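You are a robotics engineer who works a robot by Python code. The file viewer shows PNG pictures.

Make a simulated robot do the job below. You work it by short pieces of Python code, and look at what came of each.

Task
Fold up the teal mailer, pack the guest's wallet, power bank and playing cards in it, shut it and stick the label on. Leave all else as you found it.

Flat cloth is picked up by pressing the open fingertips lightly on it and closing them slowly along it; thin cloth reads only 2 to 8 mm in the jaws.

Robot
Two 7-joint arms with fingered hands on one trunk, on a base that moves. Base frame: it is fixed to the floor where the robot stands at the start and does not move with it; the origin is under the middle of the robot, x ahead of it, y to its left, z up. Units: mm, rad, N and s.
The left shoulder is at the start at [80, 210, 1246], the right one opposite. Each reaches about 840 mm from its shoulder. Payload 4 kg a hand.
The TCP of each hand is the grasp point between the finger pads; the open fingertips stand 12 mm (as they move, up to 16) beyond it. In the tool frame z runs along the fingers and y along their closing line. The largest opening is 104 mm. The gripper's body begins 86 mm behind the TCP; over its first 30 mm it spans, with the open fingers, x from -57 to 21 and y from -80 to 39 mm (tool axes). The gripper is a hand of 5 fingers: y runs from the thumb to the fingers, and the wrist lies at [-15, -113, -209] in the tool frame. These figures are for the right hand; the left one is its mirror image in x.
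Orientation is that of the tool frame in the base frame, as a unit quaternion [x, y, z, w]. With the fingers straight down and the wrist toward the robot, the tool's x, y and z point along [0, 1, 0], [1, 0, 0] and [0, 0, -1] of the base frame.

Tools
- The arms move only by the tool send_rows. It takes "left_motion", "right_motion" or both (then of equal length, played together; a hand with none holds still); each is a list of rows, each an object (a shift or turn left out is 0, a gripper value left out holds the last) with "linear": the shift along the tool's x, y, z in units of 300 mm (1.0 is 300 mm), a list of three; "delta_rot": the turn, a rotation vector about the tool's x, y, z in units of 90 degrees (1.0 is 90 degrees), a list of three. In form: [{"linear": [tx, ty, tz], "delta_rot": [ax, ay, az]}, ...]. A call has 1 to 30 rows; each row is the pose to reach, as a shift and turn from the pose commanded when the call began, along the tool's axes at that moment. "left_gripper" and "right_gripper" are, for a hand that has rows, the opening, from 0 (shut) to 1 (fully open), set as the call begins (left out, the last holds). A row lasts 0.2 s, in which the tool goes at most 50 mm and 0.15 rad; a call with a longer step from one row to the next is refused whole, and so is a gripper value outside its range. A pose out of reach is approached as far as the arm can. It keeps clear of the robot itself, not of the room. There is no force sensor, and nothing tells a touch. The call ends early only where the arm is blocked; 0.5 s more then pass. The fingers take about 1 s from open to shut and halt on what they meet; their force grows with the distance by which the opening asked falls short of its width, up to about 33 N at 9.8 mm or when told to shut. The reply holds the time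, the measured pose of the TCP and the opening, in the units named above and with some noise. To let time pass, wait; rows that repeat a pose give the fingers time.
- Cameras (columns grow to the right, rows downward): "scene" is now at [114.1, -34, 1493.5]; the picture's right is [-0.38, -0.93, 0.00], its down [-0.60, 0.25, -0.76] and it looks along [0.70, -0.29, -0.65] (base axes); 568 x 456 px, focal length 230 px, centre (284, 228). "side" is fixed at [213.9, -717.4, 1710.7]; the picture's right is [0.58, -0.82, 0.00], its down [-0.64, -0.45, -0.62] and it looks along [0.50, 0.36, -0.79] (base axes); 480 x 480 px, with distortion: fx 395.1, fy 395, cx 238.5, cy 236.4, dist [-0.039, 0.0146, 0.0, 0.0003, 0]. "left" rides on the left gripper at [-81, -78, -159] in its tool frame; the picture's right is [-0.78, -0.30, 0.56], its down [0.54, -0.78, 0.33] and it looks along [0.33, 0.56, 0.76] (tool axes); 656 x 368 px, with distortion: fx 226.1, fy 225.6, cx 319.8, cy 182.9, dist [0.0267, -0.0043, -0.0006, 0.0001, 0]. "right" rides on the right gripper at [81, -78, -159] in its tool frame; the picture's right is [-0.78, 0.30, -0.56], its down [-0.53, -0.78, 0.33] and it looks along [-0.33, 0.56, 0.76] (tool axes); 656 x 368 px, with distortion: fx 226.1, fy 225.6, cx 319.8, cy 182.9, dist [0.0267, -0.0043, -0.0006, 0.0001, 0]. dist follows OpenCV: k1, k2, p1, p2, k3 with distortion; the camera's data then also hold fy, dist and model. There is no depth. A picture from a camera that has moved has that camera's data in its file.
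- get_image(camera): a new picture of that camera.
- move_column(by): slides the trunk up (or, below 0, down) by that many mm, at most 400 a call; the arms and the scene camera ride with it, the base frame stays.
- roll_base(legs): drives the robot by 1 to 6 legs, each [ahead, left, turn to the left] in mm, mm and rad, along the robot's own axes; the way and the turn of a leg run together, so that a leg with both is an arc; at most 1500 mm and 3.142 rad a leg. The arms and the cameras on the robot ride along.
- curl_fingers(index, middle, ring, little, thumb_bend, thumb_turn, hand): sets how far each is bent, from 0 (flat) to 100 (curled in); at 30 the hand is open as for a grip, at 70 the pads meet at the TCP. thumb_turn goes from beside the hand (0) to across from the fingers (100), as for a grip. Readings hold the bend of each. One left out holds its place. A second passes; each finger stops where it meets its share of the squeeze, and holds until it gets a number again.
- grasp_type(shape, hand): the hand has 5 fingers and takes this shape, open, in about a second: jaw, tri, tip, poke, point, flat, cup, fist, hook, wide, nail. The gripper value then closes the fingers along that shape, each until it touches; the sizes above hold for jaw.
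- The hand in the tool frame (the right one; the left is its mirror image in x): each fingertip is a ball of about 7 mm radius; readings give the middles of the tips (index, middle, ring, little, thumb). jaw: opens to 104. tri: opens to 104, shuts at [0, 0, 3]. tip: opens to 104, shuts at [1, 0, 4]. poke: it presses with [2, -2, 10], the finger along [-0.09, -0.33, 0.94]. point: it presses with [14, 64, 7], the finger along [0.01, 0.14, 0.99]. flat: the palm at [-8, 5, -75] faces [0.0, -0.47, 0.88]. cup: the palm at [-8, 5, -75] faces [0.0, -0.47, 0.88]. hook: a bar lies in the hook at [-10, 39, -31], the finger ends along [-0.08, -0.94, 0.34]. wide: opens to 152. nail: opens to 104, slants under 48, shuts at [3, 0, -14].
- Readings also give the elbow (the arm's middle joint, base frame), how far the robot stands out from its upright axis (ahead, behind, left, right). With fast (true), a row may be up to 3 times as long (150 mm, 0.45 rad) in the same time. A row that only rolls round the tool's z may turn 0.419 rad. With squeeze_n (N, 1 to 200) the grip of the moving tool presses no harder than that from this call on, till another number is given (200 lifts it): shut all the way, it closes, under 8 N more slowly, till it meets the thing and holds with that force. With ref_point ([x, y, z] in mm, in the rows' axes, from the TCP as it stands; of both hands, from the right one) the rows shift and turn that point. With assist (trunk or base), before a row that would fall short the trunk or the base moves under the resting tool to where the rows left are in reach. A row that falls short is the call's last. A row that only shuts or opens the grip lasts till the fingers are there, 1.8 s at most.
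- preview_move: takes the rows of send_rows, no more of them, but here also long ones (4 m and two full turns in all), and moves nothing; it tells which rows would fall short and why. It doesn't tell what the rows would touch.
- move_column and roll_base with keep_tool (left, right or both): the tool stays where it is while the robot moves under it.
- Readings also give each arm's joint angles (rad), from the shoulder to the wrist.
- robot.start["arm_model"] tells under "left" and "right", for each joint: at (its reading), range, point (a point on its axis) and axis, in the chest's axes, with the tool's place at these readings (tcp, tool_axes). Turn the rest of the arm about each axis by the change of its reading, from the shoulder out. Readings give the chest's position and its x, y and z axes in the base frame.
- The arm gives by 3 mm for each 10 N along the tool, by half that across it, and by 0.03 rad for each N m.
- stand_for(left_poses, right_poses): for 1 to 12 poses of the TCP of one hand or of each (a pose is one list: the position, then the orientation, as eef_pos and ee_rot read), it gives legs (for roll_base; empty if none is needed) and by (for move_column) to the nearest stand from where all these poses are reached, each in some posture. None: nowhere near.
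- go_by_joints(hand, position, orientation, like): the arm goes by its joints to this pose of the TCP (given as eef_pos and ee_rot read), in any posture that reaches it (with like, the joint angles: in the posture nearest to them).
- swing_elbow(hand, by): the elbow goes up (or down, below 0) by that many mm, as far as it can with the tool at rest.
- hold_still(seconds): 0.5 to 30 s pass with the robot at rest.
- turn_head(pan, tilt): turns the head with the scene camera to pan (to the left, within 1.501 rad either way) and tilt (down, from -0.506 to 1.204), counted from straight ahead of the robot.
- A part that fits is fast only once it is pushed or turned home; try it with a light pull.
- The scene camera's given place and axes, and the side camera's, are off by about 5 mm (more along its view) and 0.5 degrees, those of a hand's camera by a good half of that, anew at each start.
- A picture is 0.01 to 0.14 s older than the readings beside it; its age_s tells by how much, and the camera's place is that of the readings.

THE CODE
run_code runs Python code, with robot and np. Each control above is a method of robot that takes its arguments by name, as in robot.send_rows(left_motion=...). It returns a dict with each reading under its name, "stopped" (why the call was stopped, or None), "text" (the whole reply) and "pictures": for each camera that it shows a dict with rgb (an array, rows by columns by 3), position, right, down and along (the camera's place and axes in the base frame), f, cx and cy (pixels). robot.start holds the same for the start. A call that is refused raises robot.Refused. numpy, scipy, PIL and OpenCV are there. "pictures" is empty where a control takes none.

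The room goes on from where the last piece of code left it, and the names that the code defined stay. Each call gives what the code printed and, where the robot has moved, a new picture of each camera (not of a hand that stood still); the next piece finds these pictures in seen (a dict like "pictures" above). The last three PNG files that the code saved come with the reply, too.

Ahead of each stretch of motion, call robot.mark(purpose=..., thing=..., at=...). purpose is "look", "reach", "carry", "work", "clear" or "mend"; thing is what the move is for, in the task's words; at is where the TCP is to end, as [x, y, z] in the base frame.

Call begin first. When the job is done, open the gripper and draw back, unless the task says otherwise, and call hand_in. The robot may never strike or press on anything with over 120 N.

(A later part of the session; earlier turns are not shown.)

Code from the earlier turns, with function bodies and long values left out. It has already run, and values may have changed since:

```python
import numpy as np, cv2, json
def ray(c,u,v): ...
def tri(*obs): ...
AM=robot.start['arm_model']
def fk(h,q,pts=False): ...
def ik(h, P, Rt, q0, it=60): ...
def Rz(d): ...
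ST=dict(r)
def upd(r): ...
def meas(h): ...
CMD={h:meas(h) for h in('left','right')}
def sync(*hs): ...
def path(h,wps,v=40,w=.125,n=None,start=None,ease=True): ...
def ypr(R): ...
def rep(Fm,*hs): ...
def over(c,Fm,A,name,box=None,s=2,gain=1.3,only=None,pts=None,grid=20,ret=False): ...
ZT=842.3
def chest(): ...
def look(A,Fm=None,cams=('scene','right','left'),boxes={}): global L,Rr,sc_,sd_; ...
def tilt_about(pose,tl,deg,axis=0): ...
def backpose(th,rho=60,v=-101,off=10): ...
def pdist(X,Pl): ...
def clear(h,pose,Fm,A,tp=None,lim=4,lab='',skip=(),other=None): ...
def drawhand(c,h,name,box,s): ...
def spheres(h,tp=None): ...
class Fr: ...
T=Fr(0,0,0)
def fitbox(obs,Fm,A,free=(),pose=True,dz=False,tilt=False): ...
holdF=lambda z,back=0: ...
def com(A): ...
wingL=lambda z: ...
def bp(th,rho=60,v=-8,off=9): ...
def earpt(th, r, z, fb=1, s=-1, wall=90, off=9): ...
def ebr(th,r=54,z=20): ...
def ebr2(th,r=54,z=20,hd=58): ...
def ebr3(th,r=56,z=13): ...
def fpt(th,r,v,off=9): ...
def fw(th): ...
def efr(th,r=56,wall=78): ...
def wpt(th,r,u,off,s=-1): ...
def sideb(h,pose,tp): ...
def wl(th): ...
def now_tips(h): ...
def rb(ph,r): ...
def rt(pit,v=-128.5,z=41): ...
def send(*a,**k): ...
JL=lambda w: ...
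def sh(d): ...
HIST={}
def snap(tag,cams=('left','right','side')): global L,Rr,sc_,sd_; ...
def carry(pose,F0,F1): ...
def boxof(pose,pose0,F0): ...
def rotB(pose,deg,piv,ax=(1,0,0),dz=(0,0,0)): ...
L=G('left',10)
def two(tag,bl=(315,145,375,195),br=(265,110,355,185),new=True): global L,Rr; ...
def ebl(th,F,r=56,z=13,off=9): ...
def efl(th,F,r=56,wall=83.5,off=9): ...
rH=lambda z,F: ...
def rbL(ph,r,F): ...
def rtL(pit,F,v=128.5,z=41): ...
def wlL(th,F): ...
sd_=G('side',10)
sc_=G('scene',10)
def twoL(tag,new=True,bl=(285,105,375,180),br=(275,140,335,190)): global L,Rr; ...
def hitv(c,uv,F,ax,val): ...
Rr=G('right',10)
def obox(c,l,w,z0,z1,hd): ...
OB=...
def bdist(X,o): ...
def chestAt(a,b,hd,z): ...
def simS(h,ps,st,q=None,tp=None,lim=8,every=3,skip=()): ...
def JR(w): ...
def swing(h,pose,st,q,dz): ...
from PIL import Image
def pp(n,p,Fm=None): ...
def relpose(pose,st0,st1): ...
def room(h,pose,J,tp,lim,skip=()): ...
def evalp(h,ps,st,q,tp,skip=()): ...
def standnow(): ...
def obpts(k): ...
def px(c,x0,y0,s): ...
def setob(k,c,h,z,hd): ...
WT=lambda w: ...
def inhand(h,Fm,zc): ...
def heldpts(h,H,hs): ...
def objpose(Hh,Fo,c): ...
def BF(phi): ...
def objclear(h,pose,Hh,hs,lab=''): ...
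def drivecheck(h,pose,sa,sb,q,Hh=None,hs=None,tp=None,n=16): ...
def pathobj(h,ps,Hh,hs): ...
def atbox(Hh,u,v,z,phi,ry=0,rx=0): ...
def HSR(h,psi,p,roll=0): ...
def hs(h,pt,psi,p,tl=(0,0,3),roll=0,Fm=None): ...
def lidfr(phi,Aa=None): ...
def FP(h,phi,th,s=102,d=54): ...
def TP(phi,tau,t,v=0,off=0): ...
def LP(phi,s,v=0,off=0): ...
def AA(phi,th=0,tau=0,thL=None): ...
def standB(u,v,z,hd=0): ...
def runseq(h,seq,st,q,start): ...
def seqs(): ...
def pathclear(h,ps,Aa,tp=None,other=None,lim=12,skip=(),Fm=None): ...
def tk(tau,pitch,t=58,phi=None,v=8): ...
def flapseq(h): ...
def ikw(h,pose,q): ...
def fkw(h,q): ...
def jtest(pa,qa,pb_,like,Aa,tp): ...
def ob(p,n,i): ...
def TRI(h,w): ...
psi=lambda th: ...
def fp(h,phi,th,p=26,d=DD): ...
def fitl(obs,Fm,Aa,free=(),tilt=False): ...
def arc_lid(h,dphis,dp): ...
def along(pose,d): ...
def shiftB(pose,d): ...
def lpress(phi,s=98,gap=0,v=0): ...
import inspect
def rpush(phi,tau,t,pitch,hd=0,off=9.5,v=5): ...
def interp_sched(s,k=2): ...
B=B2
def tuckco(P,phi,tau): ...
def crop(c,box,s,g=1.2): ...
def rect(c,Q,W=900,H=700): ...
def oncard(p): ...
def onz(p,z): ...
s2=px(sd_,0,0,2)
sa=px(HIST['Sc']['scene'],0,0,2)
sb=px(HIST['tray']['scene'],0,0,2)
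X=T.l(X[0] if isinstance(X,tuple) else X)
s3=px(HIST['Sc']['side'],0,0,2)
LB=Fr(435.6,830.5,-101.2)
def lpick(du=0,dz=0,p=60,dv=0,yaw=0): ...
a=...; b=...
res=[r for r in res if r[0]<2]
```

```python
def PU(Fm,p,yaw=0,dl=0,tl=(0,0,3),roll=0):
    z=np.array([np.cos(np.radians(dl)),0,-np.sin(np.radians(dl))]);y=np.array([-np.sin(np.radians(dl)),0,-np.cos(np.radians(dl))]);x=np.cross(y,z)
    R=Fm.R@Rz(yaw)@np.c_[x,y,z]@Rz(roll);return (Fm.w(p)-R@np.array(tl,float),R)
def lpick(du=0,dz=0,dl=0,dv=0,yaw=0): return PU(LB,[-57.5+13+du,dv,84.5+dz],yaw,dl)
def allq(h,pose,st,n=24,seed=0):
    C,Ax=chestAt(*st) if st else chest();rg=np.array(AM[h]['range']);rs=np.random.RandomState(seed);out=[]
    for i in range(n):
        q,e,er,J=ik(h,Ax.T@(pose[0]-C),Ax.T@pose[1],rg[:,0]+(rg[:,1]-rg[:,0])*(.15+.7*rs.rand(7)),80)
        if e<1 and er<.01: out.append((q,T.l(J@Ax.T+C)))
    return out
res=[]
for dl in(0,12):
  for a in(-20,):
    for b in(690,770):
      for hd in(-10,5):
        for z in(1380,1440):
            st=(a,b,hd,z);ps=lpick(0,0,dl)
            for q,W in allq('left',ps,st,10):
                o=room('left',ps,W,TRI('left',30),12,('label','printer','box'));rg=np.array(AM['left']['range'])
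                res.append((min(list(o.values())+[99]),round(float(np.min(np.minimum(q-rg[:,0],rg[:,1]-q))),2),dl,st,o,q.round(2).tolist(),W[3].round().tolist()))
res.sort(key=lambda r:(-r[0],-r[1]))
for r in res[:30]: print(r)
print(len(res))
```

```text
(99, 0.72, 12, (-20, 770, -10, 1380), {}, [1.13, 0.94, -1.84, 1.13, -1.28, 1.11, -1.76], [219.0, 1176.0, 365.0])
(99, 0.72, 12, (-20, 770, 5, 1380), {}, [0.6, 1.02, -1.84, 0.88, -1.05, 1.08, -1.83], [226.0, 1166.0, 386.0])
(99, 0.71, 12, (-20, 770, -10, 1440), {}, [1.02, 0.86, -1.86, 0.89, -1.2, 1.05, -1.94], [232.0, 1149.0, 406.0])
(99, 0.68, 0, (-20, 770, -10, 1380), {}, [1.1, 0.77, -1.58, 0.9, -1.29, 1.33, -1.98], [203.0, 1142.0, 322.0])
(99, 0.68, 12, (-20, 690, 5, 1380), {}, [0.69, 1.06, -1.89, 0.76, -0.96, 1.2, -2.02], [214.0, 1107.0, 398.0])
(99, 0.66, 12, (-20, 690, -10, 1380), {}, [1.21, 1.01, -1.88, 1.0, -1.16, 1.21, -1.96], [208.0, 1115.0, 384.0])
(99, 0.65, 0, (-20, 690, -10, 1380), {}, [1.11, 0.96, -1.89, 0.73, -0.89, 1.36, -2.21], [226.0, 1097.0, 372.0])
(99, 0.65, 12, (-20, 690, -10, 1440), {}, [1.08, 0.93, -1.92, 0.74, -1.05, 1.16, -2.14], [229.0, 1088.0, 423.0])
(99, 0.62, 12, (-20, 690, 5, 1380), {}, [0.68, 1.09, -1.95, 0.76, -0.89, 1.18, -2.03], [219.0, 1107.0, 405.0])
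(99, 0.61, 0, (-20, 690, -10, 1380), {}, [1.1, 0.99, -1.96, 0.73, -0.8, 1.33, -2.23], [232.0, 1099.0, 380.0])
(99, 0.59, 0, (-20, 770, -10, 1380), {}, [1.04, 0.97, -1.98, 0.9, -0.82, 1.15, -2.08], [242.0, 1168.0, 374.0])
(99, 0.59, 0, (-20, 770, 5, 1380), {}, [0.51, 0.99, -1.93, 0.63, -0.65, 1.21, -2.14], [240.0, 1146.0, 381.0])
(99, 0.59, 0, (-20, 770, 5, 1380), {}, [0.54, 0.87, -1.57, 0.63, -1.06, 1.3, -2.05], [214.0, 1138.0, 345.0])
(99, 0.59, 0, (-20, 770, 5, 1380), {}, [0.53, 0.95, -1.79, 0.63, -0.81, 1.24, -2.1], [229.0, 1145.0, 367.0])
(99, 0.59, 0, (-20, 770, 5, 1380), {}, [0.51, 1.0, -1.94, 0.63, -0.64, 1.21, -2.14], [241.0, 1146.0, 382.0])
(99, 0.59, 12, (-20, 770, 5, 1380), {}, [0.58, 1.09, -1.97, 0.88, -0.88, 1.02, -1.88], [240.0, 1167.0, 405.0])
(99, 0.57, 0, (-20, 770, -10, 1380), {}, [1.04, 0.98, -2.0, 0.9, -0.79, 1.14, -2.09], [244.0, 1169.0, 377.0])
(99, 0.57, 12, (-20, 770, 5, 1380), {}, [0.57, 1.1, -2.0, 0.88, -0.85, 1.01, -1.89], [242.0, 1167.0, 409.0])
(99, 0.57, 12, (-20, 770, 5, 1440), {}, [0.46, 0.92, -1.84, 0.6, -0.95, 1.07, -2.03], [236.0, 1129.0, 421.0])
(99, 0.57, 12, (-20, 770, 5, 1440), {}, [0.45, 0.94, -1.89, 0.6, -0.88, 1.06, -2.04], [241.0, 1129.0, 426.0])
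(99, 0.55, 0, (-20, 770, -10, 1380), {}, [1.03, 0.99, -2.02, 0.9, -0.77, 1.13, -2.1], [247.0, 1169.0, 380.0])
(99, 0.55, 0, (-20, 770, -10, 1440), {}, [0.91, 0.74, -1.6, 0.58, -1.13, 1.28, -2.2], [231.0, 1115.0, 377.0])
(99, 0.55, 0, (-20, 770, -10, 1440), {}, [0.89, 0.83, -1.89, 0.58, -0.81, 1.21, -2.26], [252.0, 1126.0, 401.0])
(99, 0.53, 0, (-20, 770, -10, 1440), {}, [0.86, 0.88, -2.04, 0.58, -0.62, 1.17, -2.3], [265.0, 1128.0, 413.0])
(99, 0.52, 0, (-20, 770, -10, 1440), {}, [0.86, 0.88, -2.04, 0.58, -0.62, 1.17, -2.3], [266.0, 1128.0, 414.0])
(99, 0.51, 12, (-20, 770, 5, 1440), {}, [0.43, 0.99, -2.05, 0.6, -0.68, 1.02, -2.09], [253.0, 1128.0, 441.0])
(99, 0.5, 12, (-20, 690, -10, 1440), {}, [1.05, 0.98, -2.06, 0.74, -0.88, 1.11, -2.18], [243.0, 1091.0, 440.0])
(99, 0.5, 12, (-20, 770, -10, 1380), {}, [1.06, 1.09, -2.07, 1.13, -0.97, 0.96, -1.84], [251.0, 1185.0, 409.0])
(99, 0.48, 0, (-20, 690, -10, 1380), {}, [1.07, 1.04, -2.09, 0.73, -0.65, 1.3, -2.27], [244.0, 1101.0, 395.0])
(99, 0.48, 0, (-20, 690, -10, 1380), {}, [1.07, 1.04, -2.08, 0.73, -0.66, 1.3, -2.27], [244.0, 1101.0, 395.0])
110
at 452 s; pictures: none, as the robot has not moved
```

```python
A=AA(-0.5,90,88);A['B']=91;A['lid']=89.5
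ZL=80.0
def lplace(ang,dl,u0=57.5,v=-20,dz=0,L_=102):
    a=np.radians(ang);return PU(B,[u0-L_*np.cos(a),v,ZL+L_*np.sin(a)+dz],0,dl)
for ang,dl in((25,25),(20,35),(15,40),(12,45)):
    print(ang,dl,pathclear('left',[lplace(ang,dl)],A,TRI('left',0),lim=15))
res=[]
rg=np.array(AM['left']['range'])
for st in[(-430,120,3.6,1320),(-430,120,3.6,1380),(-350,120,3.6,1380),(-350,250,0,1380),(-300,250,0,1440),(-300,330,-15,1400),(-350,60,15,1380)]:
    ps=lplace(20,35)
    sol=allq('left',ps,st,20)
    sol=[(round(float(np.min(np.minimum(q-rg[:,0],rg[:,1]-q))),2),q.round(2).tolist(),W[3].round().tolist(),room('left',ps,W,TRI('left',0),12,('box',))) for q,W in sol]
    sol.sort(key=lambda s:-s[0]);print(st)
    for s in [s for s in sol if s[1][5]>0][:2]+[s for s in sol if s[1][5]<0][:2]: print('   ',s)
```

```text
25 25 {}
20 35 {}
15 40 {'idxP:F': (14, 0), 'idxD:F': (14, 0), 'midP:F': (13, 0), 'midD:F': (14, 0), 'idxD:lid': (15, 0), 'midD:lid': (14, 0), 'idxD:tuck': (14, 0), 'midP:tuck': (15, 0), 'midD:tuck': (13, 0)}
12 45 {'idxP:F': (13, 0), 'idxD:F': (13, 0), 'midP:F': (12, 0), 'midD:F': (12, 0), 'idxP:lid': (15, 0), 'idxD:lid': (11, 0), 'midP:lid': (14, 0), 'midD:lid': (10, 0), 'idxP:tuck': (15, 0), 'idxD:tuck': (12, 0), 'midP:tuck': (14, 0), 'midD:tuck': (11, 0)}
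(-430, 120, 3.6, 1320)
    (0.7, [0.08, 1.37, -1.86, 1.31, -2.02, 1.16, 1.38], [-76.0, 395.0, 424.0], {})
    (0.63, [-1.24, 1.41, 1.91, 1.31, 1.7, 0.89, -0.16], [-270.0, 54.0, 436.0], {})
    (0.55, [0.09, 1.0, -1.37, 1.31, 0.69, -1.46, -2.0], [-122.0, 394.0, 312.0], {})
    (0.39, [-0.17, 0.67, -0.68, 1.31, 0.19, -1.62, -2.35], [-191.0, 328.0, 233.0], {})
(-430, 120, 3.6, 1380)
    (0.7, [0.05, 1.2, -1.84, 1.19, -2.16, 1.1, 1.35], [-88.0, 387.0, 435.0], {})
    (0.62, [-1.25, 0.9, 1.4, 1.19, 2.23, 1.15, 0.07], [-297.0, 112.0, 349.0], {})
    (0.69, [0.07, 0.91, -1.41, 1.19, 0.62, -1.31, -2.01], [-136.0, 387.0, 351.0], {})
    (0.56, [-0.18, 0.6, -0.7, 1.19, 0.15, -1.45, -2.34], [-207.0, 330.0, 282.0], {})
(-350, 120, 3.6, 1380)
    (0.54, [0.13, 1.15, -1.9, 1.48, -2.32, 1.22, 1.58], [-18.0, 407.0, 421.0], {})
    (0.38, [-1.49, 1.24, 1.99, 1.48, 1.96, 0.83, -0.19], [-263.0, 49.0, 448.0], {})
    (0.5, [0.16, 0.63, -1.33, 1.48, 0.33, -1.51, -2.0], [-121.0, 392.0, 293.0], {})
    (0.47, [-0.71, 0.3, 0.01, 1.48, -0.2, -1.54, -2.48], [-229.0, 292.0, 246.0], {})
(-350, 250, 0, 1380)
    (0.55, [-0.32, 1.32, -2.02, 1.13, -1.97, 1.09, 1.73], [11.0, 385.0, 473.0], {})
    (0.37, [-1.5, 0.87, 1.3, 1.13, 2.16, 1.21, 0.51], [-275.0, 234.0, 341.0], {})
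    (0.55, [-1.12, 0.58, 0.4, 1.13, -0.44, -1.46, -2.34], [-214.0, 322.0, 278.0], {})
    (0.52, [-0.36, 0.75, -1.03, 1.13, 0.32, -1.49, -1.85], [-82.0, 408.0, 311.0], {})
(-300, 250, 0, 1440)
    (0.62, [-0.36, 1.11, -1.94, 1.11, -2.21, 1.12, 1.84], [39.0, 384.0, 472.0], {})
    (0.37, [1.48, -0.78, -1.71, 1.11, 2.16, 1.08, 0.62], [-261.0, 254.0, 383.0], {})
    (0.63, [-1.24, 0.45, 0.41, 1.11, -0.43, -1.35, -2.2], [-192.0, 349.0, 320.0], {})
    (0.62, [-0.38, 0.63, -1.11, 1.11, 0.25, -1.39, -1.73], [-59.0, 414.0, 350.0], {})
(-300, 330, -15, 1400)
    (0.46, [-0.35, 1.32, -2.1, 1.12, -1.92, 1.1, 2.01], [80.0, 361.0, 494.0], {})
    (0.41, [-1.46, 1.29, 2.06, 1.12, 1.4, 0.77, 0.7], [-231.0, 228.0, 485.0], {})
    (0.53, [-1.16, 0.55, 0.45, 1.12, -0.5, -1.47, -2.08], [-157.0, 372.0, 293.0], {})
    (0.49, [-0.33, 0.73, -1.1, 1.12, 0.32, -1.52, -1.57], [-0.0, 421.0, 328.0], {})
(-350, 60, 15, 1380)
    (0.52, [0.1, 1.09, -1.82, 1.44, -2.35, 1.2, 1.34], [-85.0, 398.0, 405.0], {})
    (0.44, [-1.43, 1.34, 2.09, 1.44, 1.91, 0.75, -0.44], [-231.0, 6.0, 479.0], {})
    (0.65, [0.14, 0.84, -1.55, 1.44, 0.56, -1.36, -2.01], [-131.0, 390.0, 338.0], {})
    (0.5, [-0.1, 0.45, -0.87, 1.44, 0.13, -1.5, -2.4], [-213.0, 318.0, 263.0], {})
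at 452 s; pictures: none, as the robot has not moved
```

```python
S0=standnow();S0u=(S0[0],S0[1],S0[2],1390.);St=(-25,755,0,1390.);Sp=(-385,170,2,1390.)
def lpick(du=0,dz=0,dl=8,dv=0,yaw=0): return PU(LB,[-57.5+12+du,dv,84.5+dz],yaw,dl)
hov=lpick(-45,170,20)
qp=np.array([0.75,1.02,-1.84,0.9,-1.1,1.12,-1.85])
print('pick');qp=simS('left',[lpick()],St,qp,TRI('left',30),skip=('label','printer','box'))
up=path('left',[lpick(-40,2),lpick(-48,60,12),hov],start=lpick())
qh=simS('left',up,St,qp,TRI('left',30),skip=('label','box'))
trv=relpose(hov,St,S0u);print('travel pose',T.l(trv[0]),'drive',drivecheck('left',trv,S0u,St,qh,tp=TRI('left',30)))
back=relpose(hov,St,Sp);print('back',T.l(back[0]),B.l(back[0]))
ab=lplace(25,25,dz=45)
ps=path('left',[ab,lplace(25,25),lplace(14,42)],start=back)
ql=simS('left',ps,Sp,qh,TRI('left',0),skip=('box',))
# right hand
def rpin(u=42,v=-20,z=90,hd=70): return B.pose([u,v,z],hd,0,tl=(0,0,3))
park_p=B.pose([20,-190,230],55,0)
qr=np.array(ST['right_joint angles'])
park0=relpose(park_p,Sp,S0);print('park now',B.l(park0[0]))
prk=path('right',[B.pose([-135,-70,165],15,35),park0])
print('right park');qr2=simS('right',prk,None,qr,TRI('right',42))
print('drive',drivecheck('right',relpose(park_p,Sp,S0u),S0u,St,qr2,tp=TRI('right',42)))
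simS('right',path('right',[rpin(z=130),rpin(),rpin(u=-40)],start=park_p),Sp,qr2,TRI('right',42),skip=('box',))
for ang,dl in((25,25),(14,42)): print(pathclear('right',[rpin(),rpin(z=130)],A,TRI('right',42),other=(lplace(ang,dl),TRI('left',30)),lim=0))
```

```text
pick
0 e0 [0.75, 0.96, -1.8, 0.82, -1.05, 1.16, -1.96] el [ 221. 1149.  379.] wr [ 467. 1069.  227.] {}
0 e0 [0.76, 0.97, -1.78, 0.75, -1.03, 1.21, -2.01] el [ 221. 1151.  381.] wr [ 472. 1093.  227.] {}
3 e0 [0.9, 1.18, -1.82, 1.09, -1.08, 1.22, -1.76] el [ 211. 1197.  439.] wr [ 474. 1101.  330.] {}
6 e0 [0.94, 1.41, -1.78, 1.33, -1.09, 1.25, -1.52] el [ 212. 1217.  504.] wr [ 470. 1080.  434.] {}
travel pose [ 38.5 316.  255.5] drive {'idxP:card': 15, 'midP:card': -2, 'ringP:card': -6, 'litP:card': -7, 'thM:card': 35, 'palm:card': -9, 'idxD:card': 29, 'midD:card': 15, 'ringD:card': 5, 'litD:card': -6, 'thD:card': 35}
back [ 87.6 353.6 255.5] [-53.9 194.3 255.5]
0 e0 [0.94, 1.41, -1.8, 1.39, -1.11, 1.18, -1.41] el [-165.  640.  505.] wr [ 90. 496. 434.] {}
3 e0 [0.85, 1.48, -1.92, 1.65, -1.31, 0.78, -0.7] el [-139.  627.  529.] wr [ 44. 409. 433.] {}
6 e0 [0.57, 1.61, -2.09, 1.77, -1.84, 0.54, 0.39] el [-79. 569. 570.] wr [  5. 320. 424.] {}
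9 e0 [0.35, 1.45, -2.0, 1.73, -2.27, 0.87, 1.13] el [-44. 512. 521.] wr [-21. 234. 408.] {}
12 e0 [0.11, 1.32, -1.93, 1.56, -2.37, 1.14, 1.53] el [-28. 443. 479.] wr [-32. 158. 382.] {}
15 e0 [-0.06, 1.16, -1.93, 1.3, -2.44, 1.17, 1.73] el [-36. 396. 435.] wr [-29. 120. 316.] {}
18 e0 [-0.06, 1.16, -1.81, 1.15, -2.07, 1.16, 1.39] el [-37. 397. 434.] wr [ 27. 122. 331.] {}
park now [ -20.  -223.5  159.2]
right park
0 e0 [0.65, 0.59, -2.2, 1.73, -1.01, -1.5, 1.76] el [-200. -196.  235.] wr [-219.  101.  193.] {}
3 e0 [0.94, 1.05, -2.27, 2.08, -0.55, -1.11, 1.67] el [-181. -300.  339.] wr [-173.   -5.  279.] {}
6 e0 [0.99, 1.53, -2.21, 1.99, -0.14, -0.51, 1.63] el [-170. -333.  477.] wr [-90. -87. 324.] {}
9 e0 [0.78, 1.85, -2.38, 1.6, 0.06, 0.18, 1.65] el [-134. -282.  573.] wr [  26. -147.  358.] {}
11 e0 [0.64, 1.86, -2.49, 1.31, 0.04, 0.51, 1.68] el [-108. -250.  577.] wr [  92. -167.  368.] {}
drive {'litP:wall': 41, 'palm:wall': 41}
0 e0 [0.58, 1.85, -2.5, 1.31, 0.04, 0.49, 1.71] el [ -64. -194.  647.] wr [ 132. -105.  437.] {}
3 e0 [0.3, 1.72, -2.51, 1.15, 0.02, 0.45, 1.77] el [ -19. -124.  609.] wr [156.  -0. 398.] {}
6 e0 [0.19, 1.48, -2.49, 0.89, -0.01, 0.52, 1.66] el [ -5. -94. 539.] wr [171.  31. 329.] {}
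9 e0 [0.27, 1.47, -2.48, 1.13, -0.03, 0.31, 1.6] el [ -11. -118.  534.] wr [112.  28. 302.] {}
10 e0 [0.3, 1.48, -2.49, 1.24, -0.03, 0.24, 1.58] el [ -14. -128.  538.] wr [ 89.  28. 302.] {}
{}
{'cam:other flange': (2, 0), 'cam:other wrist': (3, 1)}
at 452 s; pictures: none, as the robot has not moved
```

```python
def rpin(u=42,v=-20,z=90,hd=92,p=6): return B.pose([u,v,z],hd,p,tl=(0,0,3))
rgR=np.array(AM['right']['range'])
for Sp in [(-385,170,2,1390.),(-385,110,2,1390.),(-400,120,8,1390.)]:
    print(Sp)
    sol=allq('right',rpin(),Sp,30)
    sol=[(round(float(np.min(np.minimum(q-rgR[:,0],rgR[:,1]-q))),2),q.round(2).tolist(),W[3].round().tolist(),room('right',rpin(),W,TRI('right',0),12,('box',))) for q,W in sol]
    sol=[s for s in sol if s[1][5]<0 and s[0]>.2];sol.sort(key=lambda s:s[2][2])
    for s in sol[:7]: print('   ',s)
for ang,dl in((25,25),(14,42)): print(pathclear('right',[rpin(),rpin(z=130)],A,TRI('right',0),other=(lplace(ang,dl),TRI('left',30)),lim=0))
Sp=(-385,130,2,1390.)
for hd,p in((45,25),(60,25),(75,25)):
    park_p=B.pose([-10,-170,240],hd,p);park0=relpose(park_p,Sp,S0)
    prk=path('right',[B.pose([-130,-70,150],15,42),park0])
    print('right park',hd,B.l(park0[0]).round());qr2=simS('right',prk,None,qr,TRI('right',42),every=20)
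    simS('right',path('right',[rpin(z=130),rpin(),rpin(u=-40)],start=park_p),Sp,qr2,TRI('right',0),skip=('box',),every=4)
```

```text
(-385, 170, 2, 1390.0)
    (0.37, [0.0, 0.91, -0.27, 0.4, 0.99, -1.33, -1.71], [-75.0, -35.0, 350.0], {})
    (0.37, [0.04, 0.92, -0.45, 0.4, 1.15, -1.31, -1.7], [-72.0, -47.0, 353.0], {})
    (0.37, [-0.15, 0.92, 0.43, 0.4, 0.41, -1.41, -1.81], [-77.0, 13.0, 353.0], {})
    (0.37, [-0.16, 0.92, 0.47, 0.4, 0.37, -1.42, -1.81], [-77.0, 16.0, 354.0], {})
    (0.37, [-0.17, 0.93, 0.52, 0.4, 0.33, -1.42, -1.82], [-77.0, 19.0, 355.0], {})
    (0.37, [0.06, 0.93, -0.55, 0.4, 1.24, -1.29, -1.69], [-70.0, -53.0, 356.0], {})
    (0.36, [-0.18, 0.94, 0.58, 0.4, 0.28, -1.42, -1.83], [-76.0, 23.0, 357.0], {})
(-385, 110, 2, 1390.0)
    (0.26, [-0.21, 0.97, 0.29, 0.29, 0.54, -1.28, -1.73], [-72.0, -32.0, 364.0], {})
    (0.26, [-0.11, 0.97, -0.35, 0.29, 1.1, -1.22, -1.67], [-64.0, -68.0, 365.0], {})
    (0.26, [-0.1, 0.98, -0.45, 0.29, 1.19, -1.21, -1.66], [-62.0, -73.0, 366.0], {})
    (0.26, [-0.09, 0.98, -0.49, 0.29, 1.23, -1.2, -1.66], [-61.0, -76.0, 367.0], {})
    (0.26, [-0.24, 0.98, 0.47, 0.29, 0.38, -1.29, -1.75], [-72.0, -22.0, 367.0], {})
    (0.26, [-0.26, 0.99, 0.61, 0.29, 0.25, -1.3, -1.77], [-72.0, -15.0, 370.0], {})
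    (0.26, [-0.26, 0.99, 0.59, 0.29, 0.28, -1.3, -1.77], [-72.0, -16.0, 370.0], {})
(-400, 120, 8, 1390.0)
    (0.38, [0.03, 0.91, -0.26, 0.41, 0.99, -1.28, -1.65], [-71.0, -57.0, 348.0], {})
    (0.38, [0.07, 0.92, -0.43, 0.41, 1.13, -1.26, -1.64], [-67.0, -68.0, 351.0], {})
    (0.38, [0.08, 0.92, -0.51, 0.41, 1.2, -1.24, -1.63], [-65.0, -73.0, 353.0], {})
    (0.38, [-0.13, 0.92, 0.48, 0.41, 0.38, -1.37, -1.76], [-77.0, -6.0, 353.0], {})
    (0.38, [0.09, 0.92, -0.53, 0.41, 1.22, -1.24, -1.63], [-65.0, -75.0, 354.0], {})
    (0.38, [-0.14, 0.92, 0.52, 0.41, 0.35, -1.37, -1.76], [-77.0, -4.0, 354.0], {})
    (0.38, [-0.15, 0.93, 0.57, 0.41, 0.31, -1.37, -1.77], [-77.0, -0.0, 355.0], {})
{}
{}
right park 45 [ -50. -164.  169.]
0 e0 [0.66, 0.61, -2.23, 1.71, -1.02, -1.5, 1.79] el [-198. -199.  238.] wr [-218.   96.  186.] {}
8 e0 [1.15, 1.3, -1.95, 1.66, -1.1, 0.22, 2.28] el [-220. -351.  404.] wr [  -9. -158.  311.] {}
0 e0 [1.07, 1.31, -1.93, 1.62, -1.1, 0.25, 2.29] el [-167. -337.  479.] wr [  43. -143.  385.] {}
4 e0 [0.56, 1.23, -1.73, 1.13, -1.02, 0.67, 2.0] el [ -64. -235.  452.] wr [151. -41. 374.] {}
8 e0 [0.07, 1.11, -1.58, 0.36, -0.89, 1.07, 1.46] el [ -33. -106.  415.] wr [217.  10. 293.] {}
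11 e0 [0.4, 1.07, -1.78, 0.96, -1.06, 0.82, 1.73] el [ -59. -190.  409.] wr [135.   7. 289.] {}
right park 60 [ -50. -164.  169.]
0 e0 [0.66, 0.61, -2.23, 1.71, -1.02, -1.5, 1.8] el [-197. -200.  238.] wr [-218.   95.  186.] {}
8 e39 [1.11, 1.55, -2.17, 1.75, -1.71, -0.18, 2.97] el [-202. -352.  481.] wr [ -33. -164.  318.] {}
9 e77 [1.09, 1.66, -2.16, 1.72, -1.68, -0.18, 2.97] el [-199. -348.  516.] wr [ -16. -180.  347.] {}
10 e89 [1.08, 1.7, -2.16, 1.71, -1.67, -0.18, 2.97] el [-197. -345.  528.] wr [  -9. -184.  357.] {}
0 e79 [0.98, 1.69, -2.16, 1.67, -1.65, -0.14, 2.97] el [-139. -326.  595.] wr [  43. -157.  425.] {}
1 e66 [0.8, 1.66, -2.16, 1.59, -1.63, -0.06, 2.97] el [ -98. -295.  587.] wr [  69. -110.  419.] {}
2 e74 [0.68, 1.65, -2.16, 1.5, -1.63, -0.01, 2.97] el [ -71. -268.  583.] wr [ 90. -76. 416.] {}
3 e48 [0.29, 1.69, -2.54, 1.47, -1.43, -0.25, 2.97] el [ -17. -161.  601.] wr [ 63.  -5. 357.] {}
4 e55 [0.22, 1.64, -2.54, 1.41, -1.49, -0.19, 2.97] el [  -9. -142.  586.] wr [ 67.  18. 342.] {}
5 e62 [0.17, 1.59, -2.54, 1.35, -1.56, -0.14, 2.97] el [  -5. -129.  570.] wr [ 67.  31. 326.] {}
6 e63 [0.16, 1.48, -2.54, 1.27, -1.62, -0.14, 2.97] el [  -4. -126.  539.] wr [ 67.  33. 294.] {}
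7 e60 [0.17, 1.48, -2.54, 1.28, -1.63, -0.14, 2.97] el [  -4. -128.  538.] wr [ 61.  31. 292.] {}
8 e50 [0.2, 1.49, -2.54, 1.37, -1.65, -0.14, 2.97] el [  -6. -137.  540.] wr [ 42.  27. 293.] {}
9 e43 [0.22, 1.49, -2.54, 1.42, -1.66, -0.13, 2.97] el [  -7. -142.  541.] wr [ 31.  24. 293.] {}
right park 75 [ -50. -164.  169.]
0 e0 [0.66, 0.61, -2.23, 1.72, -1.02, -1.49, 1.8] el [-197. -201.  239.] wr [-217.   95.  186.] {}
8 e13 [0.86, 1.7, -2.54, 1.79, -1.53, -0.59, 2.97] el [-140. -303.  532.] wr [ -60. -150.  286.] {}
9 e27 [0.83, 1.72, -2.54, 1.78, -1.57, -0.56, 2.97] el [-134. -296.  539.] wr [ -52. -146.  292.] {}
10 e40 [0.79, 1.74, -2.54, 1.77, -1.61, -0.52, 2.97] el [-128. -288.  545.] wr [ -45. -141.  296.] {}
11 e53 [0.76, 1.76, -2.54, 1.75, -1.65, -0.49, 2.97] el [-121. -279.  549.] wr [ -37. -134.  300.] {}
12 e59 [0.74, 1.76, -2.54, 1.74, -1.66, -0.48, 2.97] el [-118. -275.  551.] wr [ -33. -130.  301.] {}
0 e57 [0.65, 1.76, -2.54, 1.71, -1.62, -0.45, 2.97] el [ -69. -253.  622.] wr [  16. -108.  373.] {}
1 e55 [0.5, 1.75, -2.54, 1.64, -1.55, -0.39, 2.97] el [ -44. -218.  618.] wr [ 36. -68. 370.] {}
2 e55 [0.38, 1.72, -2.54, 1.56, -1.52, -0.32, 2.97] el [ -27. -186.  609.] wr [ 50. -32. 363.] {}
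3 e57 [0.28, 1.68, -2.54, 1.48, -1.51, -0.25, 2.97] el [ -16. -160.  597.] wr [ 60.  -2. 352.] {}
4 e60 [0.21, 1.63, -2.54, 1.4, -1.53, -0.19, 2.97] el [  -9. -140.  582.] wr [ 65.  20. 339.] {}
5 e63 [0.17, 1.58, -2.54, 1.35, -1.58, -0.13, 2.97] el [  -5. -128.  567.] wr [ 67.  33. 323.] {}
6 e63 [0.16, 1.48, -2.54, 1.26, -1.62, -0.14, 2.97] el [  -4. -126.  537.] wr [ 67.  33. 292.] {}
7 e60 [0.17, 1.48, -2.54, 1.29, -1.63, -0.14, 2.97] el [  -5. -129.  538.] wr [ 60.  31. 292.] {}
8 e49 [0.2, 1.49, -2.54, 1.37, -1.65, -0.14, 2.97] el [  -6. -137.  540.] wr [ 42.  27. 293.] {}
9 e43 [0.22, 1.49, -2.54, 1.42, -1.66, -0.13, 2.97] el [  -7. -142.  541.] wr [ 31.  24. 293.] {}
at 452 s; pictures: none, as the robot has not moved
```

```python
Sp=(-340,135,2,1390.);dzc=1390-S0[3]
hov=lpick(-40,228,28)
qh=simS('left',path('left',[lpick(-40,2),lpick(-48,60,12),hov],start=lpick()),St,qp,TRI('left',30),skip=('label','box'),every=20)
trv=relpose(hov,St,S0u);print('travel pose',T.l(trv[0]),'drive',drivecheck('left',trv,S0u,St,qh,tp=TRI('left',30)))
ps=path('left',[lplace(25,25,dz=45),lplace(25,25),lplace(14,42)],start=relpose(hov,St,Sp))
ql=simS('left',ps,Sp,qh,TRI('left',0),skip=('box',),every=4)
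park_p=B.pose([20,-150,235],78,12)
qpin=simS('right',[rpin()],Sp,np.array([.2,1.1,-1.6,.7,-.95,1.0,1.55]),TRI('right',0),skip=('box',))
qpk=simS('right',path('right',[rpin(z=130),park_p],start=rpin()),Sp,qpin,TRI('right',0),skip=('box',),every=4)
rtrv=relpose(park_p,Sp,S0u);print('right travel',B.l(rtrv[0]),drivecheck('right',rtrv,S0u,St,qpk,tp=TRI('right',42)))
def jsweep(h,qa,qb,st,tp,other=None,n=12):
    C,Ax=chestAt(*st)
    for t in np.linspace(0,1,n):
        p,R,J,_=fk(h,qa+(qb-qa)*t,True);ps=(C+Ax@p,Ax@R);W=T.l(J@Ax.T+C)
        print('%.2f'%t,B.l(ps[0]).round(),'el',W[3].round(),'wr',W[5].round(),room(h,ps,W,tp,30),pathclear(h,[ps],A,tp,other=other,lim=-50) if other else '')
up=lambda p:(p[0]+[0,0,dzc],p[1])
print('left');jsweep('left',np.array(ST['left_joint angles']),qh,S0u,TRI('left',28),other=(up(meas('right')),TRI('right',42)))
print('right');jsweep('right',np.array(ST['right_joint angles']),qpk,S0u,TRI('right',42),other=(trv,TRI('left',28)))
```

```text
0 e0 [0.76, 0.97, -1.78, 0.75, -1.03, 1.22, -2.02] el [ 221. 1151.  381.] wr [ 473. 1095.  227.] {}
7 e0 [0.92, 1.6, -1.74, 1.46, -1.09, 1.29, -1.33] el [ 219. 1216.  561.] wr [ 464. 1049.  512.] {}
travel pose [ 37.8 310.9 313.9] drive {'idxP:card': 31, 'idxD:card': 32, 'midP:card': 24, 'midD:card': 25}
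0 e0 [0.92, 1.61, -1.74, 1.52, -1.11, 1.23, -1.22] el [-114.  605.  563.] wr [127. 434. 512.] {}
4 e0 [0.81, 1.73, -1.9, 1.85, -1.39, 0.77, -0.28] el [-89. 583. 602.] wr [ 54. 341. 495.] {}
8 e0 [0.47, 1.71, -2.06, 1.96, -2.09, 0.78, 1.03] el [-20. 508. 598.] wr [ -2. 244. 456.] {}
12 e0 [0.17, 1.42, -2.04, 1.79, -2.36, 1.17, 1.69] el [ 18. 427. 513.] wr [-28. 154. 396.] {}
16 e0 [0.05, 1.22, -2.05, 1.48, -2.33, 1.14, 1.79] el [ 12. 390. 453.] wr [ -6. 121. 320.] {}
18 e0 [0.07, 1.23, -1.99, 1.41, -2.08, 1.12, 1.58] el [ 12. 395. 455.] wr [ 27. 122. 331.] {}
0 e0 [0.29, 1.07, -1.68, 0.74, -1.01, 0.93, 1.62] el [  -4. -157.  407.] wr [217.  10. 289.] {}
0 e0 [0.32, 1.11, -1.69, 0.81, -1.02, 0.93, 1.68] el [  -2. -166.  418.] wr [217.  10. 309.] {}
4 e0 [0.7, 1.27, -1.72, 1.25, -1.03, 0.88, 1.94] el [ -41. -264.  463.] wr [183. -74. 400.] {}
6 e0 [0.91, 1.29, -1.71, 1.34, -1.0, 0.93, 1.91] el [ -84. -305.  468.] wr [ 163. -142.  416.] {}
right travel [ -65.7 -148.   235. ] {}
left
0.00 [-18.   9. 163.] el [-168.  373.  324.] wr [115. 284. 372.] {} {}
0.09 [ 75.  61. 204.] el [-155.  393.  340.] wr [120. 294. 408.] {} {}
0.18 [150. 109. 278.] el [-146.  415.  358.] wr [121. 305. 440.] {} {}
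0.27 [196. 141. 375.] el [-140.  438.  377.] wr [119. 316. 468.] {} {}
0.36 [209. 146. 475.] el [-138.  462.  397.] wr [115. 327. 490.] {} {}
0.45 [193. 124. 554.] el [-139.  485.  419.] wr [108. 338. 506.] {} {}
0.55 [157.  83. 597.] el [-144.  508.  441.] wr [101. 350. 518.] {} {}
0.64 [108.  39. 592.] el [-152.  530.  464.] wr [ 92. 364. 524.] {} {}
0.73 [ 57.  13. 545.] el [-164.  550.  488.] wr [ 81. 380. 526.] {} {}
0.82 [  5.  20. 468.] el [-178.  568.  512.] wr [ 70. 398. 524.] {} {}
0.91 [-48.  68. 383.] el [-195.  583.  536.] wr [ 56. 419. 519.] {} {}
1.00 [-105.  154.  314.] el [-215.  595.  561.] wr [ 40. 443. 512.] {} {}
right
0.00 [-141.  -11.  200.] el [-209. -176.  293.] wr [-224.  120.  247.] {} {}
0.09 [-108.    4.  201.] el [-197. -189.  305.] wr [-186.  105.  246.] {} {}
0.18 [-80.  14. 201.] el [-187. -203.  317.] wr [-149.   88.  249.] {} {}
0.27 [-58.  20. 201.] el [-178. -216.  331.] wr [-114.   68.  255.] {} {}
0.36 [-41.  20. 200.] el [-171. -229.  345.] wr [-80.  45. 264.] {} {}
0.45 [-30.  13. 200.] el [-165. -243.  360.] wr [-48.  21. 276.] {} {}
0.55 [-24.   1. 199.] el [-161. -256.  377.] wr [-19.  -5. 292.] {} {}
0.64 [-23. -18. 200.] el [-158. -269.  394.] wr [  8. -32. 311.] {} {}
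0.73 [-27. -43. 203.] el [-157. -281.  412.] wr [ 31. -60. 334.] {} {}
0.82 [-35. -74. 209.] el [-157. -293.  430.] wr [ 52. -88. 359.] {} {}
0.91 [ -48. -109.  220.] el [-158. -303.  449.] wr [  69. -116.  386.] {} {}
1.00 [ -66. -148.  235.] el [-161. -313.  468.] wr [  82. -144.  416.] {} {}
at 452 s; pictures: none, as the robot has not moved
```

```python
def lplace(ang,dl,u0=-57.5,v=-20,dz=0,L_=103):
    a=np.radians(ang);return PU(B,[u0+L_*np.cos(a),v,ZL+L_*np.sin(a)+dz],180,dl)
qp=simS('left',[lpick()],St,np.array([0.75,.96,-1.8,.82,2.09,-1.16,1.18]),TRI('left',30),skip=('label','printer','box'))
hov=lpick(-40,228,35)
qh=simS('left',path('left',[lpick(-40,2),lpick(-48,60,12),hov],start=lpick()),St,qp,TRI('left',30),skip=('label','box'),every=20)
trv=relpose(hov,St,S0u);print('travel pose',T.l(trv[0]),'drive',drivecheck('left',trv,S0u,St,qh,tp=TRI('left',30)))
print('left');jsweep('left',np.array(ST['left_joint angles']),qh,S0u,TRI('left',28),other=(up(meas('right')),TRI('right',42)),n=8)
for Sp in[(-340,135,2,1390.),(-260,180,0,1390.),(-200,200,0,1390.),(-200,120,0,1390.)]:
    print(Sp)
    ps=path('left',[lplace(25,25,dz=45),lplace(25,25),lplace(14,42)],start=relpose(hov,St,Sp))
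    ql=simS('left',ps,Sp,qh,TRI('left',0),skip=('box',),every=6)
    simS('right',[B.pose([-42,-20,90],0,22,tl=(0,37,3)),B.pose([15,-20,90],0,1,tl=(0,0,3))],Sp,qr,TRI('right',60),skip=('box',))
```

```text
0 e0 [0.75, 0.96, -1.8, 0.82, 2.1, -1.16, 1.18] el [ 221. 1149.  379.] wr [ 468. 1069.  226.] {}
0 e0 [0.76, 0.97, -1.78, 0.75, 2.11, -1.22, 1.12] el [ 221. 1151.  381.] wr [ 473. 1095.  227.] {}
7 e0 [0.88, 1.68, -1.76, 1.5, 1.99, -1.28, 1.91] el [ 227. 1208.  583.] wr [ 459. 1024.  527.] {}
travel pose [ 37.8 310.7 314.2] drive {'idxP:card': 35, 'idxD:card': 36, 'midP:card': 29, 'midD:card': 29}
left
0.00 [-18.   9. 163.] el [-168.  373.  324.] wr [115. 284. 372.] {} {}
0.14 [ -4.   8. 233.] el [-147.  405.  352.] wr [121. 297. 433.] {} {}
0.29 [ -6.  12. 287.] el [-135.  440.  385.] wr [118. 309. 482.] {} {}
0.43 [-19.  21. 324.] el [-132.  477.  421.] wr [108. 322. 516.] {} {}
0.57 [-37.  37. 343.] el [-138.  512.  460.] wr [ 94. 337. 536.] {} {}
0.71 [-57.  63. 345.] el [-153.  543.  500.] wr [ 78. 356. 542.] {} {}
0.86 [-79. 101. 334.] el [-176.  569.  542.] wr [ 60. 383. 538.] {} {}
1.00 [-105.  153.  314.] el [-205.  587.  583.] wr [ 37. 418. 527.] {} {}
(-340, 135, 2, 1390.0)
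0 e0 [0.81, 1.66, -1.76, 1.45, 2.0, -1.3, 1.86] el [-88. 586. 579.] wr [148. 406. 526.] {}
6 e0 [0.1, 1.47, -1.75, 0.61, 2.01, -1.61, 1.08] el [ 23. 409. 520.] wr [276. 257. 463.] {}
9 e15 [-0.26, 1.34, -1.77, 0.06, 1.98, -1.7, 0.55] el [ 20. 303. 485.] wr [294. 201. 411.] {}
10 e27 [-0.28, 1.32, -1.78, 0.06, 1.96, -1.67, 0.45] el [ 18. 296. 477.] wr [286. 189. 396.] {}
11 e36 [-0.3, 1.29, -1.79, 0.06, 1.94, -1.64, 0.37] el [ 14. 292. 469.] wr [279. 181. 378.] {}
12 e43 [-0.3, 1.23, -1.78, 0.06, 1.93, -1.56, 0.36] el [ 10. 293. 452.] wr [268. 184. 344.] {}
13 e30 [-0.31, 1.22, -1.8, 0.06, 1.9, -1.47, 0.37] el [  8. 290. 449.] wr [264. 177. 339.] {}
14 e16 [-0.33, 1.21, -1.81, 0.06, 1.88, -1.39, 0.38] el [  7. 286. 448.] wr [260. 170. 336.] {}
15 e10 [-0.33, 1.22, -1.82, 0.06, 1.87, -1.35, 0.39] el [  6. 284. 449.] wr [259. 166. 336.] {}
0 e0 [0.68, 0.49, -2.13, 1.57, -0.64, -1.29, 1.71] el [-144. -176.  289.] wr [-110.  116.  231.] {}
1 e0 [0.34, 0.67, -1.48, 1.38, 0.07, -1.17, 1.19] el [ -84. -147.  313.] wr [ 48. 123. 300.] {}
(-260, 180, 0, 1390.0)
0 e0 [0.83, 1.67, -1.76, 1.49, 2.0, -1.29, 1.88] el [  5. 624. 581.] wr [229. 432. 526.] {}
6 e0 [0.25, 1.48, -1.76, 1.04, 2.0, -1.47, 1.34] el [103. 483. 525.] wr [294. 260. 462.] {}
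12 e4 [-0.38, 1.18, -1.77, 0.06, 1.97, -1.59, 0.45] el [ 84. 304. 439.] wr [323. 166. 319.] {}
15 e0 [-0.13, 1.26, -1.91, 0.66, 1.8, -1.25, 0.81] el [105. 373. 463.] wr [273. 161. 331.] {}
0 e0 [0.76, 0.62, -2.54, 1.74, -0.66, -1.51, 1.93] el [ -53. -167.  314.] wr [-110.  117.  231.] {}
1 e0 [0.63, 0.75, -1.93, 1.68, 0.04, -1.24, 1.41] el [ -23. -167.  334.] wr [ 48. 123. 300.] {}
(-200, 200, 0, 1390.0)
0 e0 [0.84, 1.67, -1.76, 1.51, 1.99, -1.28, 1.9] el [ 63. 645. 582.] wr [284. 450. 526.] {}
6 e0 [0.3, 1.49, -1.78, 1.26, 1.98, -1.39, 1.5] el [158. 517. 528.] wr [305. 264. 462.] {}
12 e0 [-0.19, 1.2, -1.82, 0.58, 1.92, -1.47, 0.76] el [157. 376. 444.] wr [328. 164. 316.] {}
15 e0 [-0.08, 1.27, -1.95, 0.95, 1.72, -1.19, 1.05] el [167. 408. 467.] wr [273. 161. 331.] {}
0 e26 [-0.05, 0.87, -2.54, 1.78, -0.07, -1.97, 2.53] el [118.  -8. 368.] wr [-107.  145.  239.] {}
1 e0 [0.27, 1.27, -2.43, 1.85, 0.26, -1.25, 2.24] el [154. -99. 474.] wr [ 48. 123. 300.] {}
(-200, 120, 0, 1390.0)
0 e0 [0.85, 1.67, -1.76, 1.51, 2.0, -1.29, 1.88] el [ 59. 568. 581.] wr [284. 377. 526.] {}
6 e0 [0.48, 1.5, -1.8, 1.35, 1.97, -1.42, 1.41] el [134. 486. 531.] wr [305. 249. 462.] {}
12 e0 [0.08, 1.21, -1.88, 0.82, 1.87, -1.45, 0.75] el [158. 373. 449.] wr [328. 164. 316.] {}
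15 e0 [0.18, 1.28, -1.99, 1.15, 1.65, -1.17, 1.01] el [159. 402. 471.] wr [273. 161. 331.] {}
0 e0 [0.71, 0.34, -2.51, 1.65, -0.8, -1.62, 1.84] el [ -42. -173.  271.] wr [-110.  117.  231.] {}
1 e0 [0.63, 0.23, -1.74, 1.69, -0.36, -1.35, 1.13] el [ -75. -148.  257.] wr [ 48. 123. 300.] {}
at 452 s; pictures: none, as the robot has not moved
```

```python
s1=px(sc_,0,0,1)
print('desk floor edge',onz(s1(369,260),-ZT).round(),onz(s1(377,365),-ZT).round(),'right leg foot',onz(s3(520,922),-ZT).round())
St=(-30,750,-10,1390.);Sp=(-275,160,-10,1390.)
qp=simS('left',[lpick()],St,qp,TRI('left',30),skip=('label','printer','box'))
hov=lpick(-40,228,35)
qh=simS('left',path('left',[lpick(-40,2),lpick(-48,60,12),hov],start=lpick()),St,qp,TRI('left',30),skip=('label','box'),every=3)
trv=relpose(hov,St,S0u);print('travel pose',T.l(trv[0]),'drive',drivecheck('left',trv,S0u,St,qh,tp=TRI('left',30)))
print('drive back',drivecheck('left',hov,St,Sp,qh,tp=TRI('left',0)))
ps=path('left',[lplace(30,30,dz=45),lplace(30,30),lplace(14,42)],start=relpose(hov,St,Sp))
ql=simS('left',ps,Sp,qh,TRI('left',0),skip=('box',),every=3)
rpk=B.pose([-60,-150,215],12,25)
rtrv=relpose(rpk,Sp,S0u);print('right travel',B.l(rtrv[0]),ypr(B.R.T@rtrv[1]))
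qk=simS('right',path('right',[rtrv],start=up(CMD['right'])),S0u,qr,TRI('right',42))
print(drivecheck('right',rtrv,S0u,St,qk,tp=TRI('right',42)))
simS('right',path('right',[B.pose([-42,-20,120],10,22,tl=(0,37,3)),B.pose([-42,-20,90],10,22,tl=(0,37,3)),B.pose([15,-20,90],10,1,tl=(0,0,3))],start=rpk),Sp,qk,TRI('right',60),skip=('box',))
```

```text
desk floor edge [ 420. -460. -842.] [-247. -420. -842.] right leg foot [  55.  185. -842.]
0 e0 [1.08, 0.96, -1.87, 0.94, 2.06, -1.15, 1.19] el [ 222. 1151.  380.] wr [ 468. 1069.  227.] {}
0 e0 [1.08, 0.97, -1.85, 0.87, 2.08, -1.21, 1.12] el [ 222. 1153.  383.] wr [ 473. 1095.  227.] {}
3 e0 [1.21, 1.25, -1.88, 1.27, 2.02, -1.19, 1.44] el [ 213. 1200.  459.] wr [ 472. 1091.  352.] {}
6 e0 [1.19, 1.64, -1.79, 1.59, 1.98, -1.24, 1.84] el [ 225. 1208.  572.] wr [ 461. 1035.  505.] {}
7 e0 [1.18, 1.69, -1.77, 1.62, 1.99, -1.26, 1.89] el [ 227. 1205.  589.] wr [ 459. 1024.  527.] {}
travel pose [  1.2 394.9 314.2] drive {'idxP:card': 26, 'idxD:card': 27, 'midP:card': 27, 'midD:card': 27}
drive back {}
0 e0 [1.12, 1.69, -1.76, 1.61, 1.99, -1.27, 1.87] el [ -5. 608. 586.] wr [219. 417. 527.] {}
3 e0 [0.84, 1.62, -1.77, 1.48, 1.98, -1.34, 1.68] el [ 61. 555. 566.] wr [251. 329. 508.] {}
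6 e0 [0.57, 1.52, -1.79, 1.27, 1.96, -1.41, 1.39] el [107. 488. 537.] wr [279. 250. 470.] {}
9 e0 [0.32, 1.4, -1.82, 0.98, 1.91, -1.47, 1.02] el [128. 417. 503.] wr [301. 187. 414.] {}
12 e0 [0.17, 1.25, -1.87, 0.74, 1.84, -1.4, 0.75] el [125. 371. 460.] wr [301. 162. 334.] {}
14 e0 [0.22, 1.27, -1.94, 0.9, 1.72, -1.22, 0.89] el [126. 386. 466.] wr [273. 161. 331.] {}
right travel [-186.8  -94.5  214.9] [25.6 25.  -0. ]
0 e0 [0.65, 0.58, -2.22, 1.71, -1.02, -1.51, 1.77] el [-201. -194.  304.] wr [-224.  102.  257.] {}
3 e0 [0.92, 1.0, -2.43, 2.08, -0.67, -1.22, 1.74] el [-178. -289.  398.] wr [-211.    1.  326.] {}
5 e0 [1.0, 1.23, -2.44, 2.18, -0.51, -0.99, 1.76] el [-178. -323.  462.] wr [-196.  -43.  357.] {}
{}
0 e0 [0.91, 1.13, -2.42, 2.16, -0.49, -1.09, 1.71] el [-116. -311.  433.] wr [-91. -23. 350.] {}
3 e0 [0.62, 0.74, -2.34, 1.86, -0.56, -1.25, 1.67] el [ -96. -221.  336.] wr [-103.   74.  280.] {}
6 e0 [0.51, 0.72, -2.13, 1.67, -0.26, -1.1, 1.52] el [ -87. -202.  329.] wr [-45.  89. 264.] {}
8 e0 [0.29, 0.85, -1.8, 1.49, 0.21, -1.04, 1.23] el [ -39. -178.  353.] wr [ 54. 103. 300.] {}
at 452 s; pictures: none, as the robot has not moved
```

```python
robot.mark(purpose='clear',thing='lid of the teal mailer',at=[float(x) for x in meas('left')[0]+[0,0,71]])
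r=upd(robot.move_column(by=71));sync();print(r['stopped'],standnow())
rep(B)
snap('lifted2',['scene','side','left','right'])
over(sd_,B,None,'a.png',box=(240,290,410,460),s=6,gain=1.6)
over(L,B,None,'b.png',box=(220,60,520,368),s=3,gain=1.6)
over(Rr,B,None,'c.png',box=(100,140,370,368),s=4,gain=1.9)
```

```text
None (np.float64(-428.4027435540901), np.float64(119.98467584933427), 3.575781685239732, np.float64(1389.8))
left tcp [-17.1   8.4 156.4] ypr [-77.9  -0.2  -0.1] dev [0. 0. 0.] 0.000 w 27.9 [59.0, 59.0, 95.0, 96.0, 60.0, 100.0] 
   tips [[-22.2, -14.2, 152.4], [-3.9, -10.3, 151.1], [6.2, 20.6, 213.1], [16.9, 23.4, 218.7], [-21.4, 29.9, 152.3]] 
   q [0.087, 0.791, -0.552, 0.949, 0.941, -1.325, -1.079] elbow [-166.1  374.3  324.3]
right tcp [-138.1  -10.7  197.8] ypr [ 0.2 50.   0. ] dev [0. 0. 0.] 0.000 w 41.0 [53.0, 54.0, 95.0, 96.0, 55.0, 100.0] 
   tips [[-116.8, -1.9, 216.6], [-116.9, -19.6, 216.5], [-185.1, -36.2, 228.1], [-189.6, -48.4, 230.9], [-155.0, -10.7, 173.8]] 
   q [0.569, 0.518, -2.136, 1.632, -1.08, -1.543, 1.785] elbow [-204.5 -177.8  290.9]
at 453 s; pictures: scene, right, left, side, a.png, b.png, c.png
```

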